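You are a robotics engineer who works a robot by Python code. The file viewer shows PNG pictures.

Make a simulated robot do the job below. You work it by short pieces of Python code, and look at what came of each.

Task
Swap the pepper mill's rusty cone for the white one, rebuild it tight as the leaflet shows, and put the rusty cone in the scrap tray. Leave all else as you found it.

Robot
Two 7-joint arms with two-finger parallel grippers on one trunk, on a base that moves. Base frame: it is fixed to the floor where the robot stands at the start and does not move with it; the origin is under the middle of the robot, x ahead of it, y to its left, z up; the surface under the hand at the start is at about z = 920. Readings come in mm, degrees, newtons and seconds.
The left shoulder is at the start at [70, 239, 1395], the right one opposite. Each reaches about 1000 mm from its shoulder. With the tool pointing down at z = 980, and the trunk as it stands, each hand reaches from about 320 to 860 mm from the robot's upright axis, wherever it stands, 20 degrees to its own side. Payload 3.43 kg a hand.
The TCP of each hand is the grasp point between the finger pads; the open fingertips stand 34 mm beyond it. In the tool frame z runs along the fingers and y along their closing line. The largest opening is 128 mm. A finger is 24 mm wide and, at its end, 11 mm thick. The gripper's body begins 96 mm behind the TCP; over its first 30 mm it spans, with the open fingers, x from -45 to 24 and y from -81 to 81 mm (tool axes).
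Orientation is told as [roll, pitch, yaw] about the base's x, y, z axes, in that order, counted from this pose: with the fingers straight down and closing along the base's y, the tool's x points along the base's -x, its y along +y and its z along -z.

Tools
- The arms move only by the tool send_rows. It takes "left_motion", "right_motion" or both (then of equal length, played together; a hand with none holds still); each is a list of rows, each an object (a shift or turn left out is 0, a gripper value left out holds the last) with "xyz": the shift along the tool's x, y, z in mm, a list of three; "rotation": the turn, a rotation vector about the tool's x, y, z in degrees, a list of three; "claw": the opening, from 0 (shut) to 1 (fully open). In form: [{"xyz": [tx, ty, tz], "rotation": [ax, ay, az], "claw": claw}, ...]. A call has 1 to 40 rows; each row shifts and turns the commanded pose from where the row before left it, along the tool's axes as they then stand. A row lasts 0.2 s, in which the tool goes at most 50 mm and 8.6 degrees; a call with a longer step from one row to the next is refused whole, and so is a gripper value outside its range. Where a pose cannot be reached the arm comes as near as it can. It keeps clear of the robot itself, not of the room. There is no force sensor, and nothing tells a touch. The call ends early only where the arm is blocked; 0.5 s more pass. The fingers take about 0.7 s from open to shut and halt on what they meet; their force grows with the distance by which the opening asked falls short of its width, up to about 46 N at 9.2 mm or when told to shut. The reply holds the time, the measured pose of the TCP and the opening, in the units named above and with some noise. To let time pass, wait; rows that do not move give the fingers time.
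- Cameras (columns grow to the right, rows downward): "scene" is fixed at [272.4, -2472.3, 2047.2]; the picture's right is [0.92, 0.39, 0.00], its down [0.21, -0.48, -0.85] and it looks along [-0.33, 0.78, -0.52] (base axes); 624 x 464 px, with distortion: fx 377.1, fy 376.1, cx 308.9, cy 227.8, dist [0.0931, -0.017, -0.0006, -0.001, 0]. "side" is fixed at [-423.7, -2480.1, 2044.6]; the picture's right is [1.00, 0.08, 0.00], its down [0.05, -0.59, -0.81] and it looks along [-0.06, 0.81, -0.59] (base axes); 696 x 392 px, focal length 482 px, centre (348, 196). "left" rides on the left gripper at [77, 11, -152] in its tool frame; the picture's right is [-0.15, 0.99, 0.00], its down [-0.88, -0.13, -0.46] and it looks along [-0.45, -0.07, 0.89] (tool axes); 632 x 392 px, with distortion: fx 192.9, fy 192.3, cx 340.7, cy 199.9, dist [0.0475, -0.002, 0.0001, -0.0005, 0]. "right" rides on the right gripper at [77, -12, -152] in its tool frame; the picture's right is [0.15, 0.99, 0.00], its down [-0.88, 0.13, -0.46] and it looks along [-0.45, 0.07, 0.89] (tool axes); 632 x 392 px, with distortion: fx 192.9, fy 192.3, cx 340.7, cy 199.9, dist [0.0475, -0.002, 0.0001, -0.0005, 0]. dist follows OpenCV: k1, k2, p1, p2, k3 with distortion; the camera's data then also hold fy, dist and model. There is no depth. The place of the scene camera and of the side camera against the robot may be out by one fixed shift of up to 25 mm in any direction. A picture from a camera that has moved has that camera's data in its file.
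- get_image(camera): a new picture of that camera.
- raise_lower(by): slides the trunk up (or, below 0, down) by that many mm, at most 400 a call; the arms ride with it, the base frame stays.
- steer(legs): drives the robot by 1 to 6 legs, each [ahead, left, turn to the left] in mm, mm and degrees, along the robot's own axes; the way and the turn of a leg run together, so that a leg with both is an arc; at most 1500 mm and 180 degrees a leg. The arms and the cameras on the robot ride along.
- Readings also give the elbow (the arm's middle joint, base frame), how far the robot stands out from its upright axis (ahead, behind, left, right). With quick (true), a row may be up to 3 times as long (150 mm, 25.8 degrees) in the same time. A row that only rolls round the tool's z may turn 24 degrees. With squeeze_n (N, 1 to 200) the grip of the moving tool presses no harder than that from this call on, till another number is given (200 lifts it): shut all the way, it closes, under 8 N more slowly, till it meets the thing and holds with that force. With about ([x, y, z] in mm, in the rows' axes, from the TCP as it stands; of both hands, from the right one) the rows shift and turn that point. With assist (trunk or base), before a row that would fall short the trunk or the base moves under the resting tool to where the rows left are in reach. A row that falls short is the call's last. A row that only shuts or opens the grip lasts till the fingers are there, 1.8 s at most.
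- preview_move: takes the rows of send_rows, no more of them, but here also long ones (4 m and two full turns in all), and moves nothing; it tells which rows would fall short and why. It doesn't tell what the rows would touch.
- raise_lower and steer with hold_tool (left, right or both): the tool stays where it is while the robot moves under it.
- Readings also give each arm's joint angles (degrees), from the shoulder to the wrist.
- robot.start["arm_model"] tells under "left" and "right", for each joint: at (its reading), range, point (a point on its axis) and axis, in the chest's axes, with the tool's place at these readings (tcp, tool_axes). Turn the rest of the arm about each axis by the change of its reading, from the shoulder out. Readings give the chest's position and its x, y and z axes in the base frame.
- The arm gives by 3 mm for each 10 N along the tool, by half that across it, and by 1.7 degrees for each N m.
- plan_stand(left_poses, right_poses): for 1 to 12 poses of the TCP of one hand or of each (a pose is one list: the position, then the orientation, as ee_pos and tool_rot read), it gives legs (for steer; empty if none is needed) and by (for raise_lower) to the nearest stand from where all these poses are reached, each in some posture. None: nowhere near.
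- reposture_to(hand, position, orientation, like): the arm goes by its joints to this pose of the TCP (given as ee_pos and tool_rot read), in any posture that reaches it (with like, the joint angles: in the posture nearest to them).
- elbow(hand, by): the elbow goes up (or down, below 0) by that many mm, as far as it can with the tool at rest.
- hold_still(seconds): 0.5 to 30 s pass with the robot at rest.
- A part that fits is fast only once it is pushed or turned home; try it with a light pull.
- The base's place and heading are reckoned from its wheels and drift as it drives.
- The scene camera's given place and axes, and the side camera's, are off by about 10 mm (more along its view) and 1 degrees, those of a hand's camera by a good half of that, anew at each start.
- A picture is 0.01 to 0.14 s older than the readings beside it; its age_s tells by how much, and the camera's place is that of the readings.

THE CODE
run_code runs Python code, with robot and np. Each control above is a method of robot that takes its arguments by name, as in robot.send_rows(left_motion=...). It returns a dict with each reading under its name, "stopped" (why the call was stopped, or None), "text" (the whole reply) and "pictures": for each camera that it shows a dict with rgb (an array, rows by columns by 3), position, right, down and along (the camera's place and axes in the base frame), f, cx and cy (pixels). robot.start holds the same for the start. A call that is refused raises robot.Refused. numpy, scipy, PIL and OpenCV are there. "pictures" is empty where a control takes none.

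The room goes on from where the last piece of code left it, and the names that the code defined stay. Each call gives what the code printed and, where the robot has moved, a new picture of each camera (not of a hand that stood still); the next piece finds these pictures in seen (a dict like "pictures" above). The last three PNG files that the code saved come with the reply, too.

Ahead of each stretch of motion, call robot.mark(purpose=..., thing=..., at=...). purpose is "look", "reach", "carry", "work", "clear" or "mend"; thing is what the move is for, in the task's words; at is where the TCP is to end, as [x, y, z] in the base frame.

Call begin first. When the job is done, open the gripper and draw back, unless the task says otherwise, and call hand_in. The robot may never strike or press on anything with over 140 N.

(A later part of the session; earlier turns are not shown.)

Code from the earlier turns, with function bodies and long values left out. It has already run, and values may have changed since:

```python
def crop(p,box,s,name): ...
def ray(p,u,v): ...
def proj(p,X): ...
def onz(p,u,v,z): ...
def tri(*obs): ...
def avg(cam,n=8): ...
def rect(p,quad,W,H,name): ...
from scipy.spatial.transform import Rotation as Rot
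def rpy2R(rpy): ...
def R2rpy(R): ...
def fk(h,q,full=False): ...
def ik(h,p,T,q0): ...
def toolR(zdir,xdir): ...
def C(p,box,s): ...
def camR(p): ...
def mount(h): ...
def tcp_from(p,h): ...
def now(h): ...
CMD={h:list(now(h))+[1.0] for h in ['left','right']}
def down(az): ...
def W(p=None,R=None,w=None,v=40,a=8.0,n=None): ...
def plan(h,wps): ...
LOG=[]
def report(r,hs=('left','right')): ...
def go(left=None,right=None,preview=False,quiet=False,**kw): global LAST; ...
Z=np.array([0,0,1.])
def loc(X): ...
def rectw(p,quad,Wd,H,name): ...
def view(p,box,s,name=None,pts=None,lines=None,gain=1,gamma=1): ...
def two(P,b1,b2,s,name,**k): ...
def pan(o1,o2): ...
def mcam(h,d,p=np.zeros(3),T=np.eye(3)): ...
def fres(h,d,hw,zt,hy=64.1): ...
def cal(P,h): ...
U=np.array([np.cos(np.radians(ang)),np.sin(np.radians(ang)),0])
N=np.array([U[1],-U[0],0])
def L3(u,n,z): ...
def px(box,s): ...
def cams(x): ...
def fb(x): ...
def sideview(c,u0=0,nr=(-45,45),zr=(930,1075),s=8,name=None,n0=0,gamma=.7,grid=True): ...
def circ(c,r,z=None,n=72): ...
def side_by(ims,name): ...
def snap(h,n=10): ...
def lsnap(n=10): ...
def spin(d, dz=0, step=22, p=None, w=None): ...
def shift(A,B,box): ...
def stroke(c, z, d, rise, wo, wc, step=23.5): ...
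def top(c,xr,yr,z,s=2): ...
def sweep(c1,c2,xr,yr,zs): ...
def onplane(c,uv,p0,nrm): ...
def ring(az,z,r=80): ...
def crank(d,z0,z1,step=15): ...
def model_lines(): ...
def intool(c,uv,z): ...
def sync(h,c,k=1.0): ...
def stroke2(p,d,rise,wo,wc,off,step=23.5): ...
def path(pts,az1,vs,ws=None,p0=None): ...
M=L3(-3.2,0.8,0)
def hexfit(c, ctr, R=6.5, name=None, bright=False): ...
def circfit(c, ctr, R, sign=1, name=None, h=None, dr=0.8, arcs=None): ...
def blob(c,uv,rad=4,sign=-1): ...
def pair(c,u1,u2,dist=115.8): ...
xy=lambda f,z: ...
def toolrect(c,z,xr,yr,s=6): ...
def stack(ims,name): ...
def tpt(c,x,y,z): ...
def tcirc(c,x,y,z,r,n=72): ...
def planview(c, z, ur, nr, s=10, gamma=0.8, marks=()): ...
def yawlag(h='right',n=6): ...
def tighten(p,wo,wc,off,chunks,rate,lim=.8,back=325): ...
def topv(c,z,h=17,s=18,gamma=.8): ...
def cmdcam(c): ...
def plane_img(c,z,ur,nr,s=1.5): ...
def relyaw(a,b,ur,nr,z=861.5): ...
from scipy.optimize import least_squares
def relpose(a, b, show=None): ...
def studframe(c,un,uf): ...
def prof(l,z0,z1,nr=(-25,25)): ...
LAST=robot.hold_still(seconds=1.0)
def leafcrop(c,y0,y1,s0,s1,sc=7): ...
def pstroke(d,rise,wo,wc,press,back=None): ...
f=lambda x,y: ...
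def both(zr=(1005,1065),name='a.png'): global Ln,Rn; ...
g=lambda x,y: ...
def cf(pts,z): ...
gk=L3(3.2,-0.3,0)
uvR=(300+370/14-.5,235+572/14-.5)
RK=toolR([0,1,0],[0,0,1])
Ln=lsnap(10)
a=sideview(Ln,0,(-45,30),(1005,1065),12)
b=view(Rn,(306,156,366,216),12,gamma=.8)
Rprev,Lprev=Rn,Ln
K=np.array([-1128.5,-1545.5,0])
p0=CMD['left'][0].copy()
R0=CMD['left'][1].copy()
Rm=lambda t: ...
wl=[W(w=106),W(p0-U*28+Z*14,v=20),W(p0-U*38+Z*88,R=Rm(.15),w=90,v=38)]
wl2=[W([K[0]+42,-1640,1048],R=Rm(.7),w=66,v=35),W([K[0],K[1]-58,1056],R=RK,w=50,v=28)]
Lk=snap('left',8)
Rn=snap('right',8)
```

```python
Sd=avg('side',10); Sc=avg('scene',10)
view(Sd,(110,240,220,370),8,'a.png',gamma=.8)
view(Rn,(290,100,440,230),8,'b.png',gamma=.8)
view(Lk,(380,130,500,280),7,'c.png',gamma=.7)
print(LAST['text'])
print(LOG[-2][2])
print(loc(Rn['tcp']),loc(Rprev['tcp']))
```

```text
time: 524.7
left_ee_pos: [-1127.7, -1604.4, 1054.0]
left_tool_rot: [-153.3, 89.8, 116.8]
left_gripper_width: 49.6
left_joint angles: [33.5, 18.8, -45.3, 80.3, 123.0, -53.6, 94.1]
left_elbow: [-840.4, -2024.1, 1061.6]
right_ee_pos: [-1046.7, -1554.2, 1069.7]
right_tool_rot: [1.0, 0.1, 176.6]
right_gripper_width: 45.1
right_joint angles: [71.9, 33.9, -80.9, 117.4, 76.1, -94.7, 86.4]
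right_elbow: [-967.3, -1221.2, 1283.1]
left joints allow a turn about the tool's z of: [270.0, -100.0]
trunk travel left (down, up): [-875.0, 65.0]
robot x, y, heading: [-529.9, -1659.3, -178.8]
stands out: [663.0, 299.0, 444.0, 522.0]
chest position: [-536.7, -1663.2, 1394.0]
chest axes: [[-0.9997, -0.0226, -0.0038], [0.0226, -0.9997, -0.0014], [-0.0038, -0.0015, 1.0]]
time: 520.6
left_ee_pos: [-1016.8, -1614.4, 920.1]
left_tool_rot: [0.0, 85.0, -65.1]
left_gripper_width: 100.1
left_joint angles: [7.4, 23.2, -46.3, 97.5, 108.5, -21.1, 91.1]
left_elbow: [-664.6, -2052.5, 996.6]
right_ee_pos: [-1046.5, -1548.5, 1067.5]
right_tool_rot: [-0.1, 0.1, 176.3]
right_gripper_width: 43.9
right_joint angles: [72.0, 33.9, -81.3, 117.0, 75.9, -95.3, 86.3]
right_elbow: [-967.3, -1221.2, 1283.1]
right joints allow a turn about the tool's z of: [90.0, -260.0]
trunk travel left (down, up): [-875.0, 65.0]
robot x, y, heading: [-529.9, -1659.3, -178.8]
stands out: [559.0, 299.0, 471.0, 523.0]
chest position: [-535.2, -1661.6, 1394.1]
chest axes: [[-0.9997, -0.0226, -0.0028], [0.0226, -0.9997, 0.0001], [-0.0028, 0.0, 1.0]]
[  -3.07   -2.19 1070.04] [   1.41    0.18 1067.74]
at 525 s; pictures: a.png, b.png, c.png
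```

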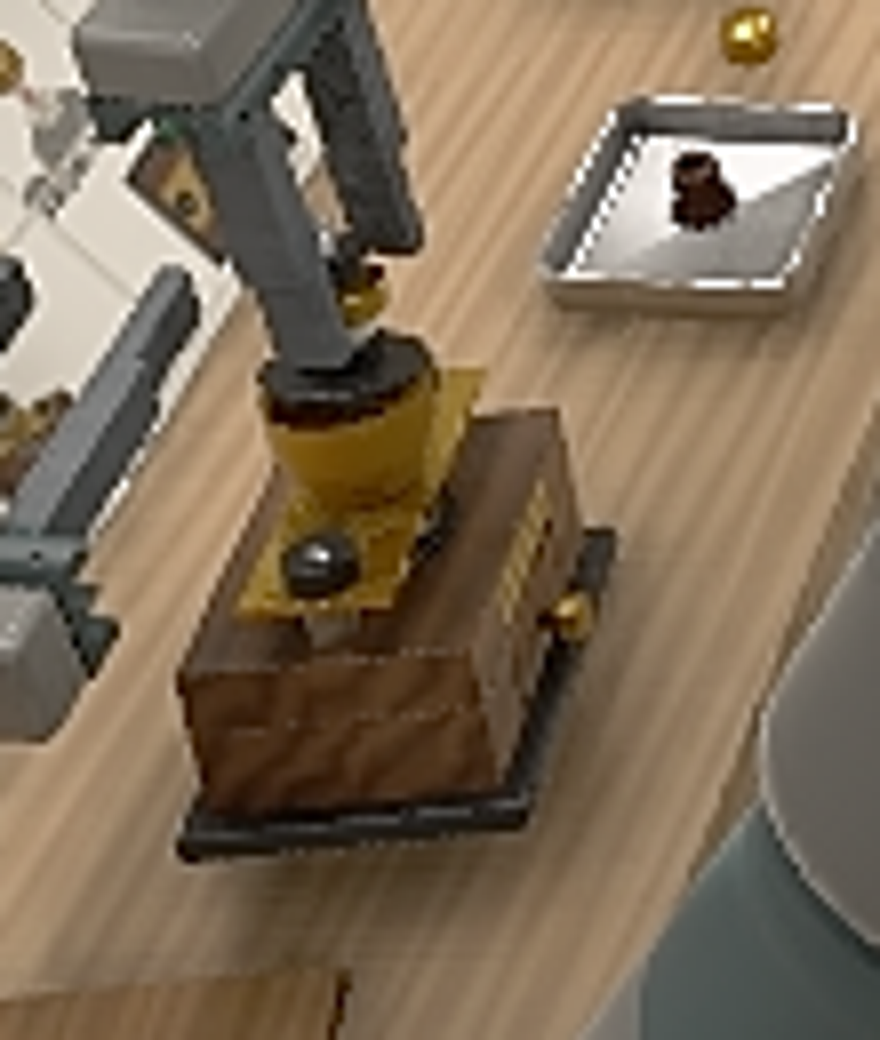

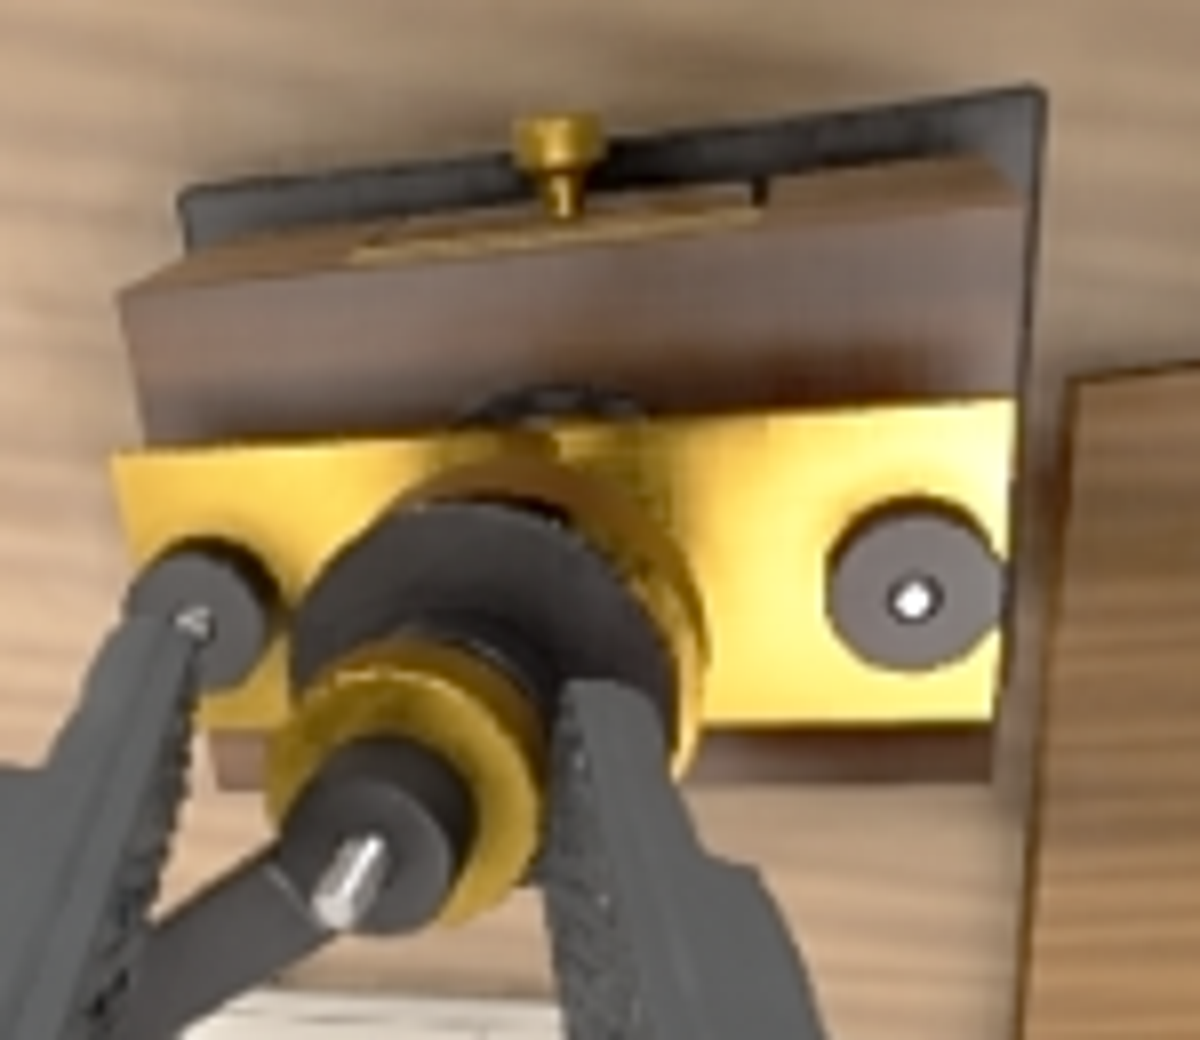

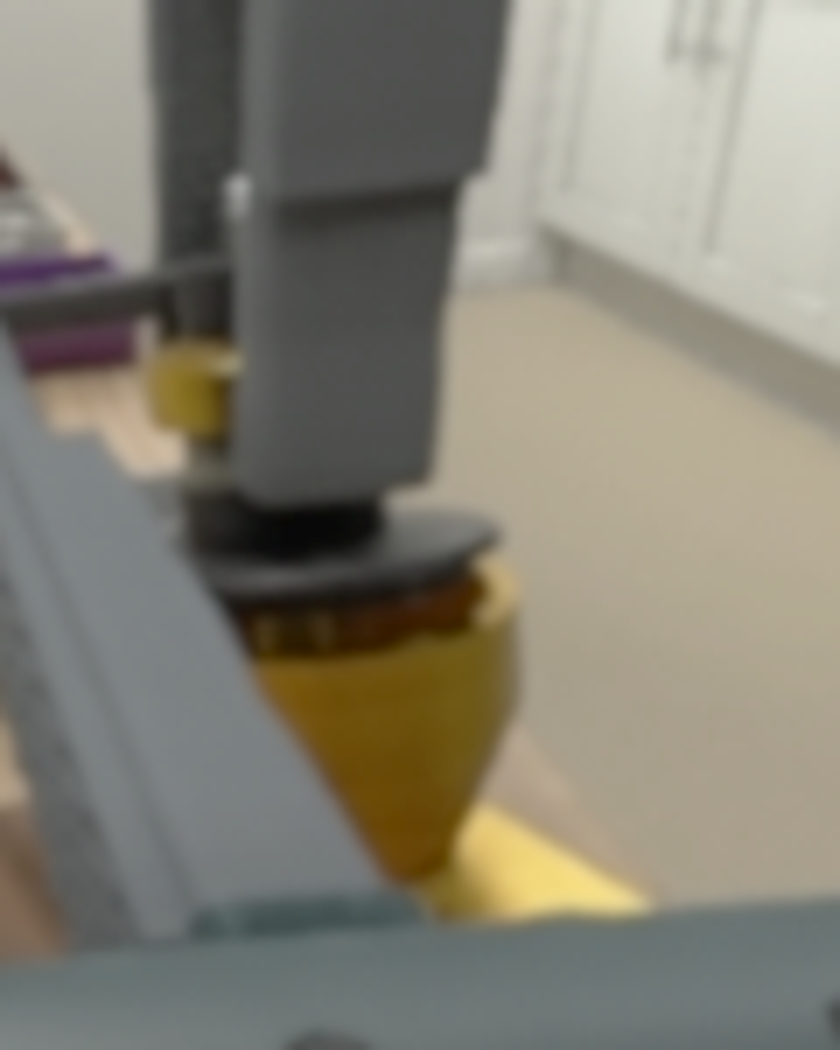

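```python
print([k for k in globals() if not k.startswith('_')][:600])
view(Rprev,(270,100,420,230),8,'a.png',gamma=.8)
view(Lprev,(270,70,440,280),6,'b.png',gamma=.7)
view(Sc,(90,240,170,320),12,'c.png',gamma=.7)
```

```text
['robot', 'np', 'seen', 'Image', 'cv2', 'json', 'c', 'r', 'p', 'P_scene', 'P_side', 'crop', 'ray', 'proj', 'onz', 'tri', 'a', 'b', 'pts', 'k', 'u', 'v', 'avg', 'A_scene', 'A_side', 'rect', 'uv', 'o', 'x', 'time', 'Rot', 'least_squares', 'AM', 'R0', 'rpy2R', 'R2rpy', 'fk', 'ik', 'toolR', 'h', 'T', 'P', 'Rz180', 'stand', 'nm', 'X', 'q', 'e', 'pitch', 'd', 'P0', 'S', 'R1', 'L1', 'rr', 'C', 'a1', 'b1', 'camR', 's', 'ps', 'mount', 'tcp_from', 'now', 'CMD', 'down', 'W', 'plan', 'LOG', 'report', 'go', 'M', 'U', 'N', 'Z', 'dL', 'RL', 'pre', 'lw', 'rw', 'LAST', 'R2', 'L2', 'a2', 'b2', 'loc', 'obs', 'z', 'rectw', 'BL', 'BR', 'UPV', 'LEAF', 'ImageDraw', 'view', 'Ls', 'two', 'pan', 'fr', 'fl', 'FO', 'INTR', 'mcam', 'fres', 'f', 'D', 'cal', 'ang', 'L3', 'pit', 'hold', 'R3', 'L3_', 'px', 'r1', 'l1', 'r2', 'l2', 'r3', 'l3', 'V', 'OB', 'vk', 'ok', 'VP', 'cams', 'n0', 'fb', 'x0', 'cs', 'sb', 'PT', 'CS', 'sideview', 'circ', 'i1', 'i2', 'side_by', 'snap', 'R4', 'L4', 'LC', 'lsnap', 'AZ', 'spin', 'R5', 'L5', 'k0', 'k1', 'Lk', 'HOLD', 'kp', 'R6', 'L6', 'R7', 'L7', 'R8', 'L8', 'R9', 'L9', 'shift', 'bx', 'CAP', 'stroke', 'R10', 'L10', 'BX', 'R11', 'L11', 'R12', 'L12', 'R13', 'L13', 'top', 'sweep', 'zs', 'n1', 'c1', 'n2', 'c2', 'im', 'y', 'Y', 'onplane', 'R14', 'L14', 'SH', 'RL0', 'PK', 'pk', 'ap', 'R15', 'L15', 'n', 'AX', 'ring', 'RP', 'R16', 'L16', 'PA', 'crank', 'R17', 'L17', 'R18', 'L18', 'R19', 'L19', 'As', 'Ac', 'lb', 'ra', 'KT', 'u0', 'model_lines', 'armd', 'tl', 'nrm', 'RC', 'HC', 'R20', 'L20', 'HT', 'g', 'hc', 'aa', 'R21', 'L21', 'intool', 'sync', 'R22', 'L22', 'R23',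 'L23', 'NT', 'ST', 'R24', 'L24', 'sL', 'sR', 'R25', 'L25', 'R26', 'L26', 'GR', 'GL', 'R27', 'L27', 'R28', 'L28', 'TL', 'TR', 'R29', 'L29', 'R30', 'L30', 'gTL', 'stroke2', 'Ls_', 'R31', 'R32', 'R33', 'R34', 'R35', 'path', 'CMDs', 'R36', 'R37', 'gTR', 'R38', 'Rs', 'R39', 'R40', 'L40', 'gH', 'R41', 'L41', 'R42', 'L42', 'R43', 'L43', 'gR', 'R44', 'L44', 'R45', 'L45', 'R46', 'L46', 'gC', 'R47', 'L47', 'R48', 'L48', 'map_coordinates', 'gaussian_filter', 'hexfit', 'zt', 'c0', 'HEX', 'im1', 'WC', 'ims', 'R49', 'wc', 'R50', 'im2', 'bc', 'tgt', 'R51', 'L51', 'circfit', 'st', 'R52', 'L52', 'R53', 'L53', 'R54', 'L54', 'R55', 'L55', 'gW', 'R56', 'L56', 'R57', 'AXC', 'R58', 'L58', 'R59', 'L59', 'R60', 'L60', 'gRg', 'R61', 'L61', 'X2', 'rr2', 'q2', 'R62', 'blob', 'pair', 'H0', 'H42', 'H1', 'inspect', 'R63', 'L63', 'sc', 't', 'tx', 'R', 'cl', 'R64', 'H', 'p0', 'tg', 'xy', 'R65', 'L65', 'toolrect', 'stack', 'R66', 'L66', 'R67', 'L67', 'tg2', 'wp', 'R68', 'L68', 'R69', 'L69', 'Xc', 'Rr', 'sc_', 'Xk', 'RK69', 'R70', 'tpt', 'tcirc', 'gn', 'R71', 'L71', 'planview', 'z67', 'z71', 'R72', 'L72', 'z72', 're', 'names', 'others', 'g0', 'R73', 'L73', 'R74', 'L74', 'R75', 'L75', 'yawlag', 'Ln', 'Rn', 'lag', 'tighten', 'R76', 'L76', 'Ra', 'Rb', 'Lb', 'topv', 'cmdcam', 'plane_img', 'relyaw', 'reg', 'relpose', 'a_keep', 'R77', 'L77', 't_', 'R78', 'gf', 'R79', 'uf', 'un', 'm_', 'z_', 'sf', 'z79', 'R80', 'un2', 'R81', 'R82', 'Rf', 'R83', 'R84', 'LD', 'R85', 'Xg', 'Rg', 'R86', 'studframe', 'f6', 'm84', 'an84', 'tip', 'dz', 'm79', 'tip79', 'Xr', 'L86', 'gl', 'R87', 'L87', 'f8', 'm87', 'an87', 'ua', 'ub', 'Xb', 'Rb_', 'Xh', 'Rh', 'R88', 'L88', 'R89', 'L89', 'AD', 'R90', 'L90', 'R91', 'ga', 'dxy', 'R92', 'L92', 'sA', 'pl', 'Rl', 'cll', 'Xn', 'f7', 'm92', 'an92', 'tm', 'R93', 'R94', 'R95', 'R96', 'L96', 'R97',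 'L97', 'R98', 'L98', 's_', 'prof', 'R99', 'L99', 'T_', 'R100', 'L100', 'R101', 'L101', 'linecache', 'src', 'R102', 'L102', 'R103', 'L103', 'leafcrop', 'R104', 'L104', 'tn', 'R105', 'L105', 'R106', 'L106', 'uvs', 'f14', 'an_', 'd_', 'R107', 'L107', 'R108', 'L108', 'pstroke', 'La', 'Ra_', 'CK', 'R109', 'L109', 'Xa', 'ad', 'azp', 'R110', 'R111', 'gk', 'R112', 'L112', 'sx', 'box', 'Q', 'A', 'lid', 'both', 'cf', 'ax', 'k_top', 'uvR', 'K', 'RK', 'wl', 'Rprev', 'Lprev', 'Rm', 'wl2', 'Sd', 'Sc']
at 525 s; pictures: a.png, b.png, c.png
```

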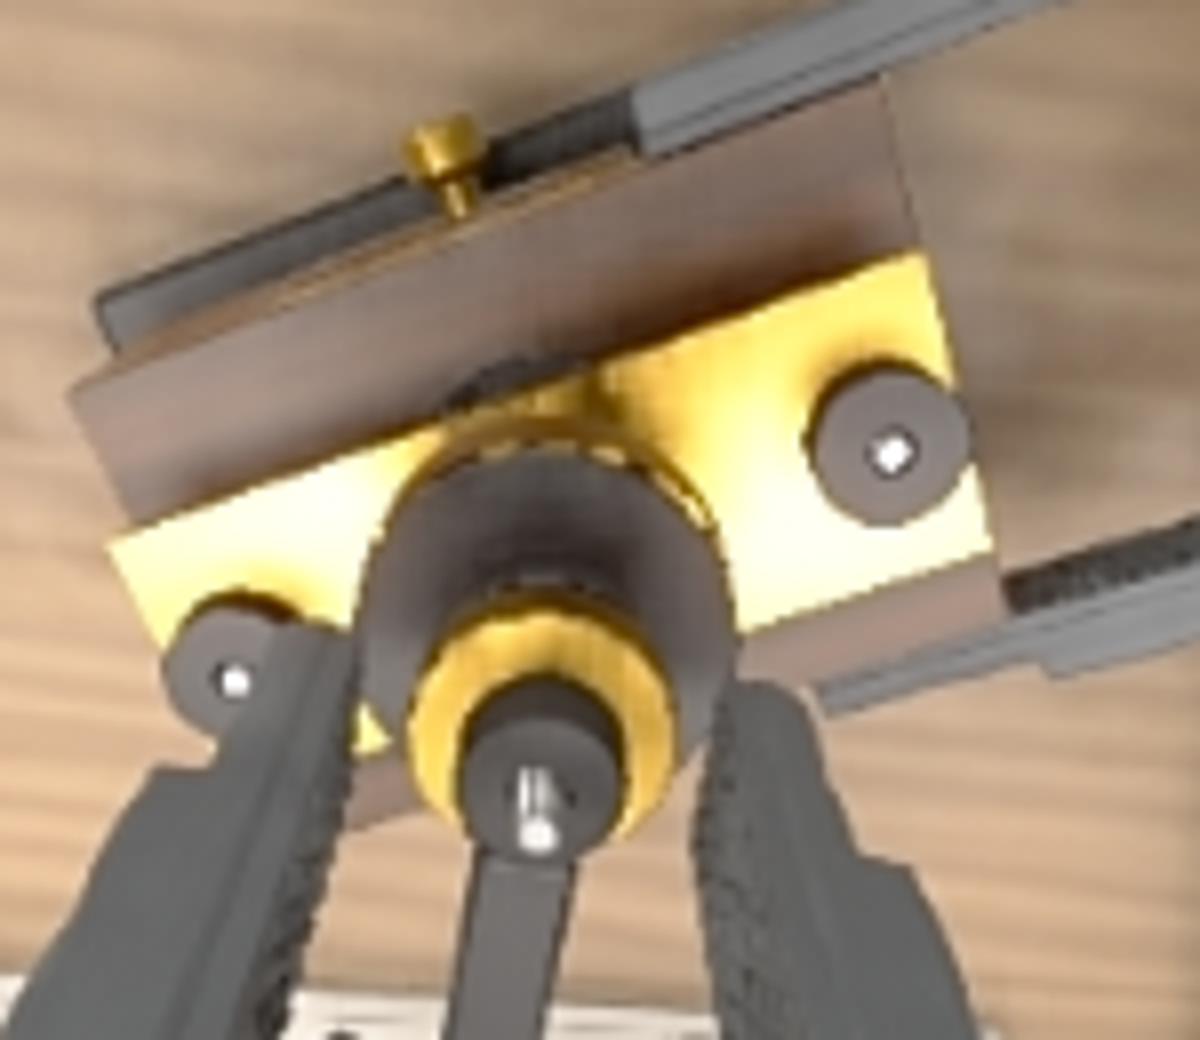

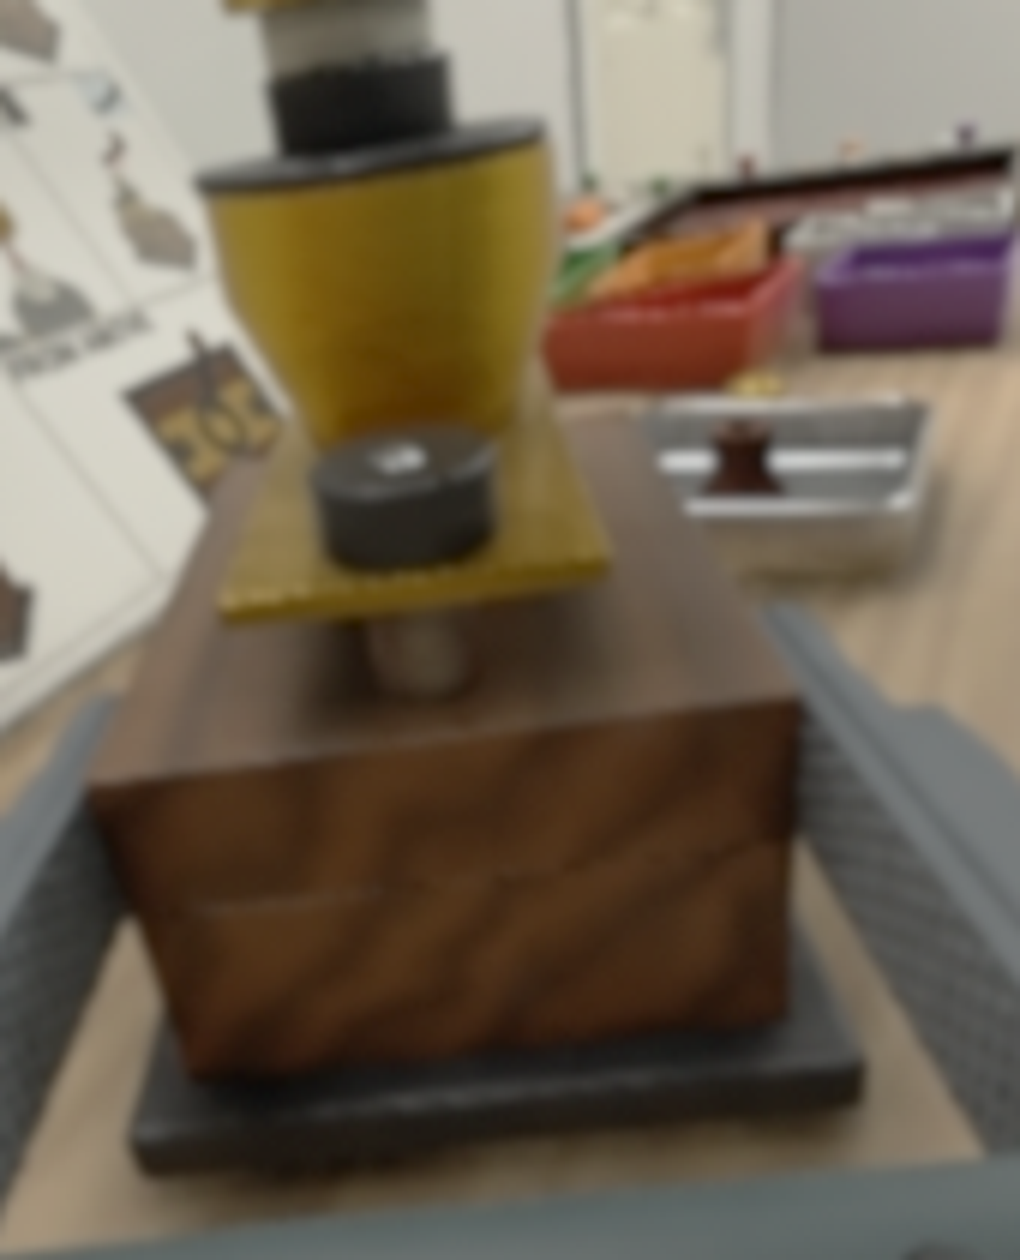

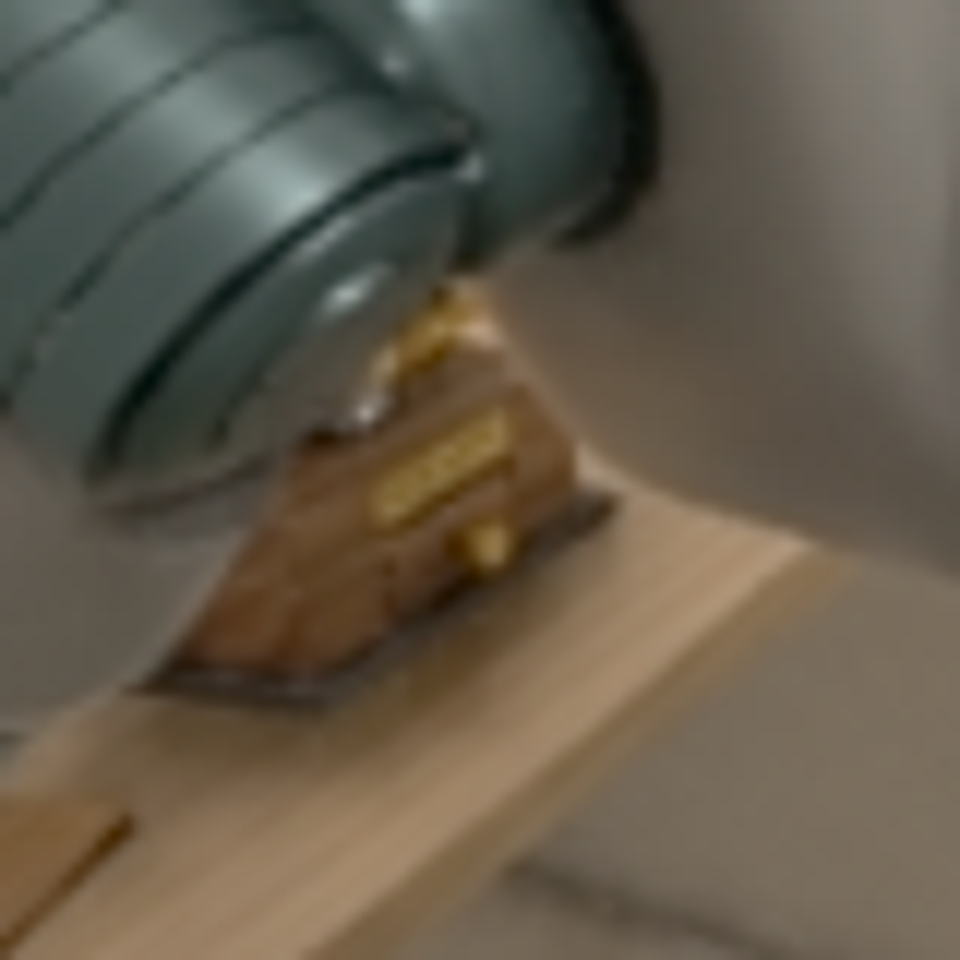

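```python
cr=lambda o,s:(lambda x,y:np.array([o[0]+x/s-.5,o[1]+y/s-.5]))
fR0=cr((270,100),8); fL0=cr((270,70),6); fR1=cr((290,100),8); fS=cr((110,240),8)
def tri2(obs_):
    X=least_squares(lambda X:np.concatenate([np.ravel(proj(c,X))-uv for c,uv in obs_]),L3(0,0,950)); return X.x,np.abs(X.fun).max()
prs={'b-+':((884,76),(803,702)),'b--':((1005,612),(90,790)),'b++':((68,398),(640,412)),'p-+':((922,252),(607,556)),'p--':((995,545),(222,600)),'s-':((890,452),(398,458))}
MP={}
for k_,(a,b) in prs.items():
    X,e=tri2([(Rprev,fR0(*a)),(Lprev,fL0(*b))]); MP[k_]=X; print(k_,loc(X),round(e,2))
for k_,a,z in (('p++',(106,546),MP['p-+'][2]),('s+',(235,680),MP['s-'][2])):
    MP[k_]=onz(Rprev,*fR0(*a),z); print(k_,loc(MP[k_]))
for z in (868,872,876):
    print(z,loc(onz(Rprev,*fR0(98,300),z)),loc(onz(Lprev,*fL0(862,1055),z)),loc(onz(Lprev,*fL0(132,1130),z)),loc(onz(Lprev,*fL0(858,1100),z-8)),loc(onz(Lprev,*fL0(140,1172),z-8)))
```

```text
b-+ [-75.7   47.2  932.78] 0.65
b-- [-73.77 -50.49 932.32] 0.17
b++ [ 74.66  49.75 931.37] 1.1
p-+ [-71.49  23.14 955.31] 0.58
p-- [-71.23 -26.61 956.51] 0.11
s- [-57.46  -1.9  967.3 ] 0.32
p++ [ 72.49  26.12 955.31]
s+ [ 58.46  -0.46 967.3 ]
868 [ 82.84  58.39 868.  ] [-78.02  57.46 868.  ] [-76.75 -61.79 868.  ] [-79.99  56.6  860.  ] [-78.73 -62.2  860.  ]
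872 [ 81.52  58.58 872.  ] [-81.68  56.01 872.  ] [-80.45 -59.93 872.  ] [-83.41  55.25 864.  ] [-82.19 -60.43 864.  ]
876 [ 80.2   58.78 876.  ] [-85.35  54.56 876.  ] [-84.15 -58.08 876.  ] [-86.84  53.9  868.  ] [-85.65 -58.66 868.  ]
at 525 s; pictures: none, as the robot has not moved
```

```python
MM={'b-+':(-75,49,932),'b--':(-74,-50.5,932),'b++':(75,50,932),'b+-':(75.5,-49.5,932),'p-+':(-71.5,23.5,956),'p--':(-71.3,-26.4,956),'p++':(72.2,25.8,956),'s-':(-57.5,-1.7,967.3),'s+':(58.4,-.4,967.3),'f++':(81.5,58.3,872),'f-+':(-81.6,56.5,872),'f--':(-80.5,-59.5,872)}
MM={k_:np.array(v,float) for k_,v in MM.items()}
B0=np.stack([U,N,Z],1)
def mpose(x): # pose about base centre
    R=Rot.from_rotvec(np.radians([x[3],x[4],0])).as_matrix()@Rot.from_euler('z',x[5],degrees=True).as_matrix()@B0
    return lambda q:M+Z*864+x[:3]+(np.array(q,float)-[0,0,864])@R.T
def fitm(obs_,x0=np.zeros(6)):
    res=lambda x:np.concatenate([np.ravel(proj(c,mpose(x)(MM[k_])))-uv for c,k_,uv in obs_])
    s=least_squares(res,x0); return s.x,np.round(s.fun,1)
ob=[(Rn,k_,fR1(*p_)) for k_,p_ in {'b++':(118,295),'b-+':(1028,203),'b--':(990,782),'b+-':(218,790),'p++':(112,453),'p-+':(1015,397),'p--':(993,718),'s-':(912,600),'s+':(192,620),'f++':(182,195),'f-+':(1040,88)}.items()]
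xm,e=fitm(ob); print(xm,e)
mp=mpose(xm)
for q in [(81,58,864),(81,-58,864),(-81,58,864),(-81,-58,864),(0,0,864),(0,0,998),(0,0,1025),(0,0,1054)]: print(q,mp(q))
def mlines(mp):
    L=[]
    for (a,b,z) in [(75,50,932),(72,25,956),(81,58,872),(81,58,864)]: L.append(mp([(a,b,z),(-a,b,z),(-a,-b,z),(a,-b,z),(a,b,z)]))
    t=np.linspace(0,2*np.pi,40)
    for r_,z in [(29,997)]: L.append(mp(np.stack([r_*np.cos(t),r_*np.sin(t),0*t+z],1)))
    L.append(mp([(0,0,932),(0,0,1054)]))
    return L
view(Rn,(290,100,440,230),8,'a.png',gamma=.8,lines=mlines(mp))
view(Lk,(330,130,500,290),6,'b.png',gamma=.7,lines=mlines(mp))
view(Sd,(110,240,220,370),8,'c.png',gamma=.8,lines=mlines(mp))
```

```text
[  3.45 -53.86  18.83 -13.73  -2.72 -12.74] [-0.3 -1.1  0.3 -1.3  0.4 -0.3  0.2 -0.5 -0.5  0.8 -0.3  1.   0.4 -0.3
 -0.1  0.1 -0.   0.6  0.8 -0.2 -0.7  1.1]
(81, 58, 864) [-1002.23 -1515.38   862.92]
(81, -58, 864) [-1115.47 -1540.52   863.59]
(-81, 58, 864) [ -967.94 -1668.79   902.08]
(-81, -58, 864) [-1081.18 -1693.93   902.74]
(0, 0, 864) [-1041.7  -1604.66   882.83]
(0, 0, 998) [-1048.   -1572.88  1012.86]
(0, 0, 1025) [-1049.27 -1566.47  1039.06]
(0, 0, 1054) [-1050.63 -1559.59  1067.2 ]
at 525 s; pictures: a.png, b.png, c.png
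```

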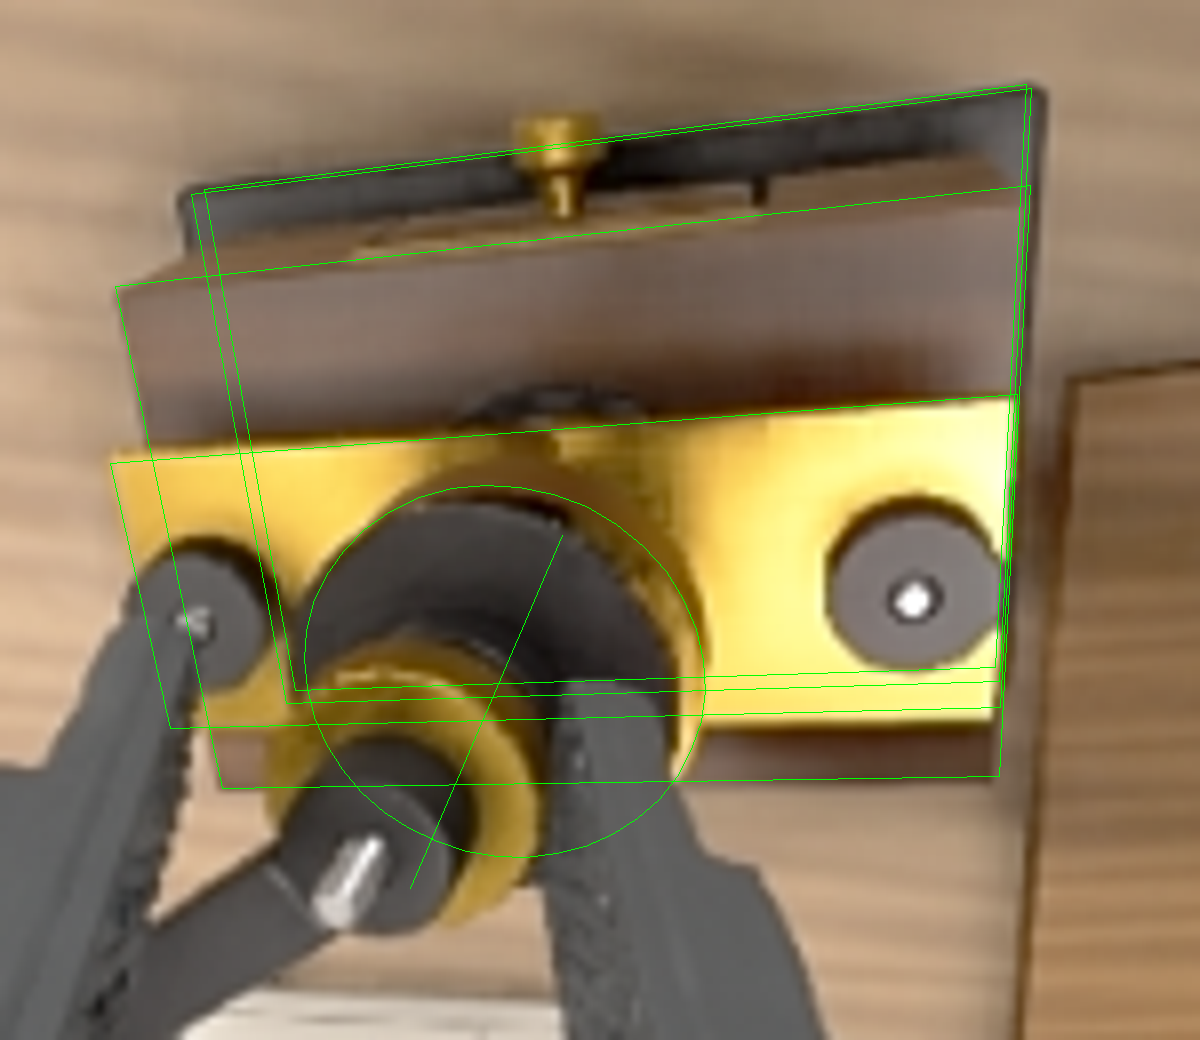

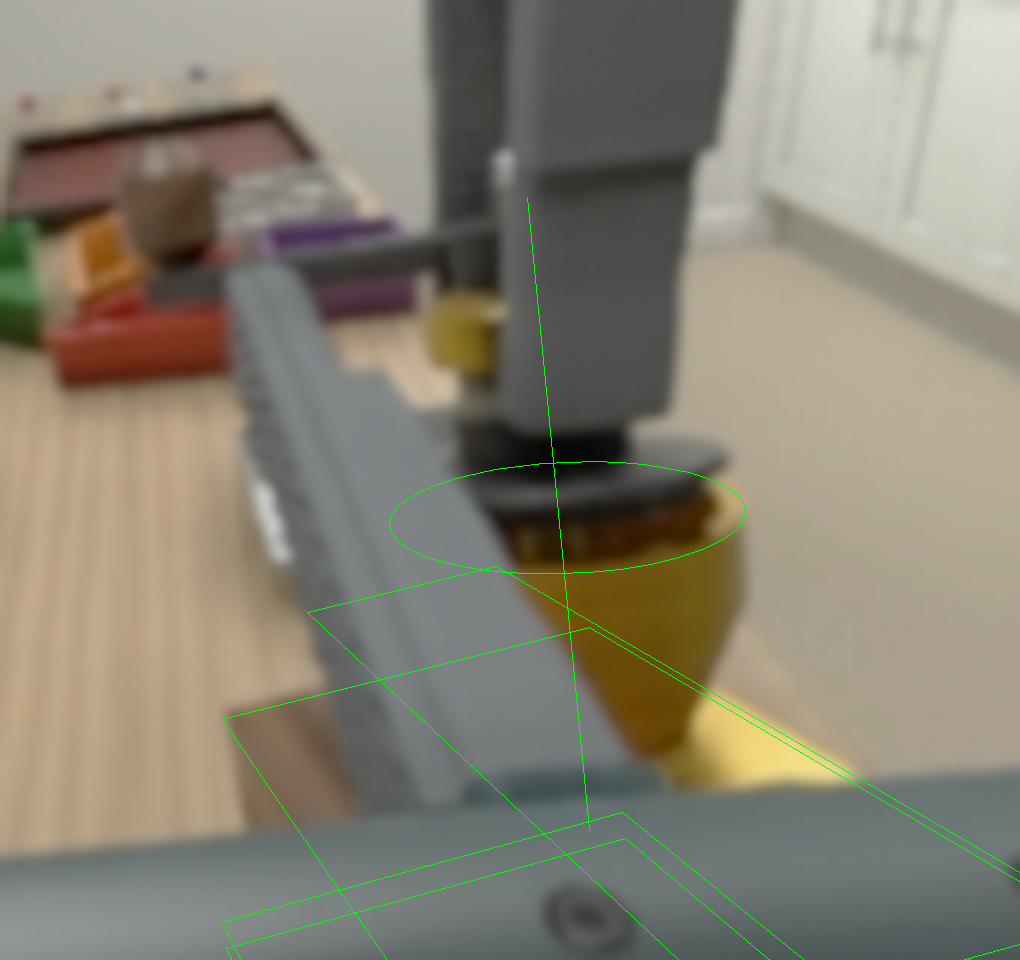

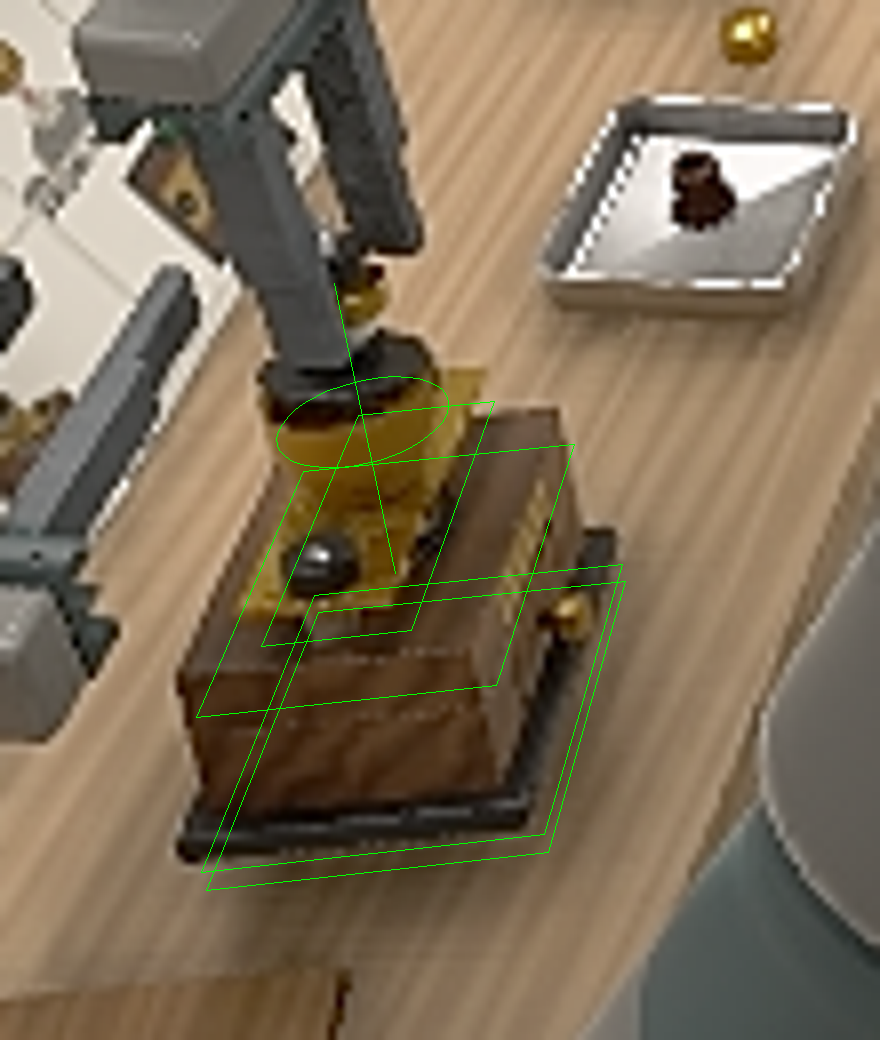

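```python
for z in (864,868,872):
    print(z,onz(Rn,*fR1(1070,378),z),onz(Rn,*fR1(1020,1030),z))
# grip pose on the tilted box
Rt=lambda x:Rot.from_rotvec(np.radians([x[3],x[4],0])).as_matrix()@Rot.from_euler('z',x[5],degrees=True).as_matrix()
print('grip pt',mp((-70,-1,921)),'u',Rt(xm)@U,'n',Rt(xm)@N,'z',Rt(xm)@Z)
print('near top corners',mp((-75,50,932)),mp((-75,-50,932)),'near thumb nut',mp((-58,-1,968)),mp((-72,-25,956)),mp((-72,25,956)))
view(Sd,(40,250,260,392),5,'a.png',gamma=.8)
# earlier paths of the left hand for reference
last=None
for t,c_,tx in LOG:
    k_=np.round(loc(c_['left'][0]),0).tolist()+[round(c_['left'][2]*128)]
    if k_!=last: print(t,k_,np.round(c_['left'][1][:,2],2)); last=k_
```

```text
864 [-1025.77 -1709.77   864.  ] [-1202.52 -1747.02   864.  ]
868 [-1025.06 -1707.94   868.  ] [-1199.8  -1744.77   868.  ]
872 [-1024.35 -1706.12   872.  ] [-1197.08 -1742.52   872.  ]
grip pt [-1030.54 -1657.64   955.07] u [-0.21  0.95 -0.24] n [ 0.98  0.22 -0.01] z [-0.05  0.24  0.97]
near top corners [ -980.21 -1648.71   966.66] [-1077.83 -1670.39   967.23] near thumb nut [-1035.29 -1635.13   997.77] [-1055.19 -1656.44   989.65] [-1006.38 -1645.6    989.36]
23.1 [-143.0, -2.0, 934.0, 128] [-0.41  0.84 -0.34]
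25.6 [-68.0, -2.0, 920.0, 128] [-0.43  0.9  -0.09]
27.1 [-68.0, -1.0, 920.0, 85] [-0.43  0.9  -0.09]
34.4 [-31.0, -81.0, 1062.0, 8] [-0.43  0.9  -0.09]
75.1 [-13.0, -2.0, 1018.0, 54] [-0.43  0.9   0.  ]
76.6 [-13.0, -3.0, 1017.0, 40] [-0.43  0.9   0.  ]
80.6 [-13.0, -3.0, 1017.0, 20] [-0.43  0.9   0.  ]
92.9 [-13.0, -3.0, 1020.0, 20] [-0.43  0.9   0.  ]
100.4 [-13.0, -3.0, 1024.0, 20] [-0.43  0.9   0.  ]
110.7 [-13.0, -3.0, 1028.0, 20] [-0.43  0.9   0.  ]
120.4 [-40.0, -3.0, 1031.0, 100] [-0.43  0.9   0.  ]
124.5 [-70.0, -1.0, 921.0, 124] [-0.43  0.9  -0.09]
126.2 [-70.0, -1.0, 922.0, 85] [-0.43  0.9  -0.09]
524.7 [-12.0, -98.0, 1056.0, 50] [0. 1. 0.]
at 525 s; pictures: a.png
```

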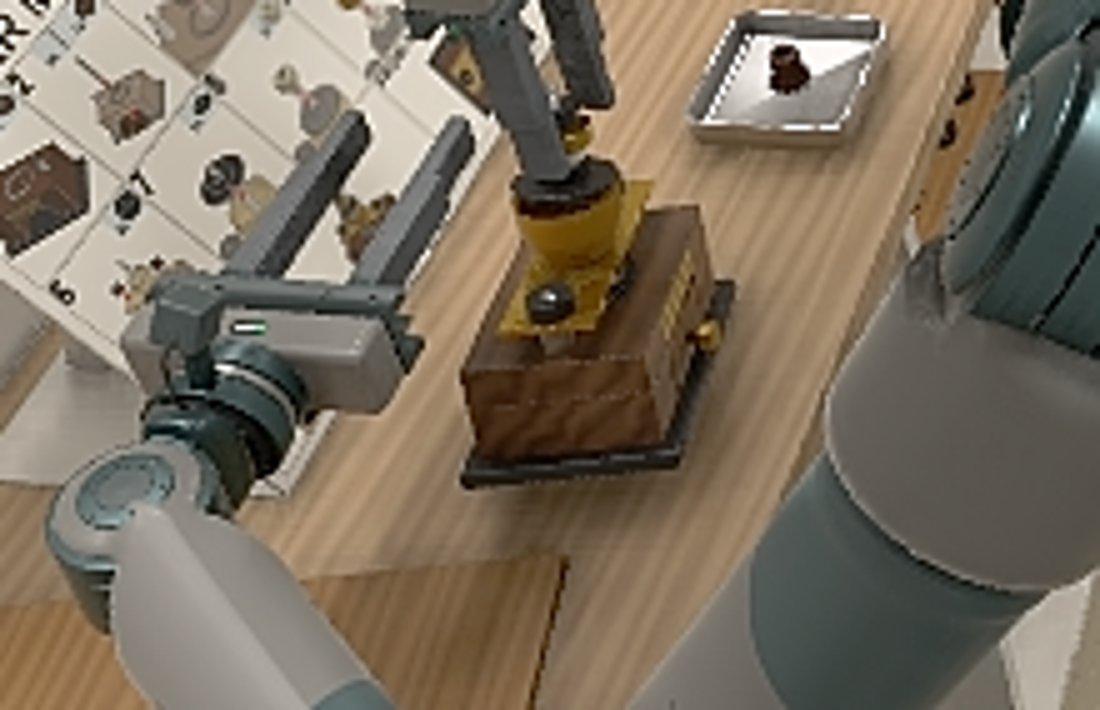

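```python
Rbox=R0.copy()   # left orientation on the level mill
RG=Rt(xm)@Rbox; pG=mp((-69,-.5,921))+np.array([0,0,1.5]); zG=RG[:,2]
Ri=lambda A,B,t:Rot.from_rotvec(t*Rot.from_matrix(B@A.T).as_rotvec()).as_matrix()@A
wl=[W([-1118,-1680,1056],R=Ri(RK,RG,.2),w=70,v=28),W([-1050,-1722,1025],R=Ri(RK,RG,.75),w=128,v=28),W(pG-zG*62,R=RG,v=22)]
go(left=wl+[W(pG,v=15)],preview=True); print(pG-zG*62,pG)
# clearance check of fingers and body against the tilted mill
def handpts(p,R,w):
    P=[]
    for s in (-1,1):
        for z in (34,15,0,-30,-60,-96):
            th=11 if z>0 else 22
            for x in (-12,12):
                for y in (w/2,w/2+th): P.append((x,s*y,z))
    for x in (-45,24):
        for y in np.linspace(-81,81,9):
            for z in (-96,-126): P.append((x,y,z))
    return p+np.array(P,float)@R.T
def milld(P,x):
    R=Rt(x)@B0; q=(P-(M+Z*864+x[:3]))@R+[0,0,864]; d=[]
    for a,b,z0,z1 in [(75,50,872,932),(81,58,864,872),(72,25,932,968)]:
        e=np.stack([abs(q[:,0])-a,abs(q[:,1])-b,np.maximum(z0-q[:,2],q[:,2]-z1)],1); d.append(np.linalg.norm(np.maximum(e,0),axis=1)+np.minimum(e.max(1),0))
    e=np.stack([np.hypot(q[:,0],q[:,1])-30,np.maximum(950-q[:,2],q[:,2]-1055)],1); d.append(np.linalg.norm(np.maximum(e,0),axis=1)+np.minimum(e.max(1),0))
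    return np.min(d)
def clear(wps,x,h='left'):
    p,R,c=CMD[h]; w=c*128; out=[]
    for wp_ in wps:
        p1=p if wp_['p'] is None else np.array(wp_['p'],float); R1=R if wp_['R'] is None else wp_['R']; w1=w if wp_['w'] is None else wp_['w']
        out.append(round(min(milld(handpts(p+(p1-p)*t,Ri(R,R1,t),w+(w1-w)*t),x) for t in np.linspace(0,1,15)),1)); p,R,w=p1,R1,w1
    return out
print(clear(wl+[W(pG)],xm))
```

```text
15 every row is in reach
[-1017.44 -1713.8    976.5 ] [-1030.26 -1656.59   956.32]
[np.float64(12.7), np.float64(26.6), np.float64(25.6), np.float64(13.5)]
at 525 s; pictures: scene, side
```

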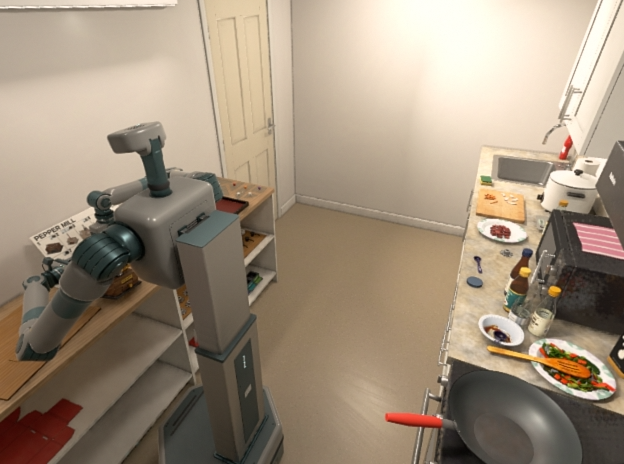

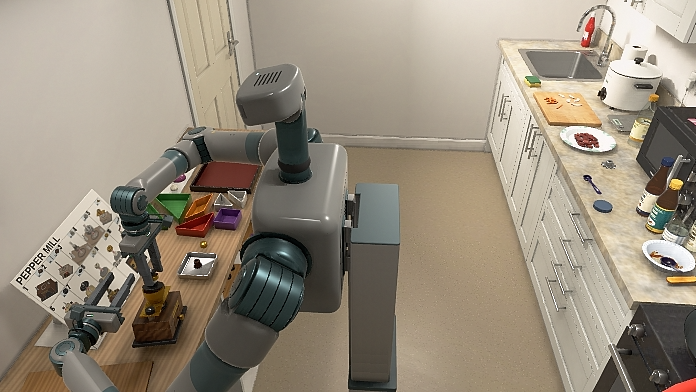

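```python
robot.mark(purpose="mend",thing="pepper mill",at=list(pG))
go(left=wl)
Lk=snap('left',8); Rn=snap('right',8)
view(Lk,(240,40,460,280),5,'a.png',gamma=.7,lines=mlines(mp))
view(Rn,(290,100,440,230),7,'b.png',gamma=.8,lines=mlines(mp))
print(LAST['right_ee_pos'],LAST['right_tool_rot'],LAST['right_gripper_width'],LAST['left_elbow'])
```

```text
t 527.3 stopped None {"left joints allow a turn about the tool's z of": [290.0, -100.0]} 
left cam-tcp [-1017.89 -1713.77   975.91] read [-1016.2, -1713.2, 976.2] err [-0.45  0.03 -0.58] rot [ 0.17  0.13 -0.11] w 127.6 q [23.6, 42.8, -56.0, 109.0, 99.2, -29.7, 117.9]
[-1046.6, -1554.5, 1069.7] [0.9, 0.1, 176.6] 45.1 [-739.9, -2178.4, 1096.8]
at 527 s; pictures: scene, left, side, a.png, b.png
```

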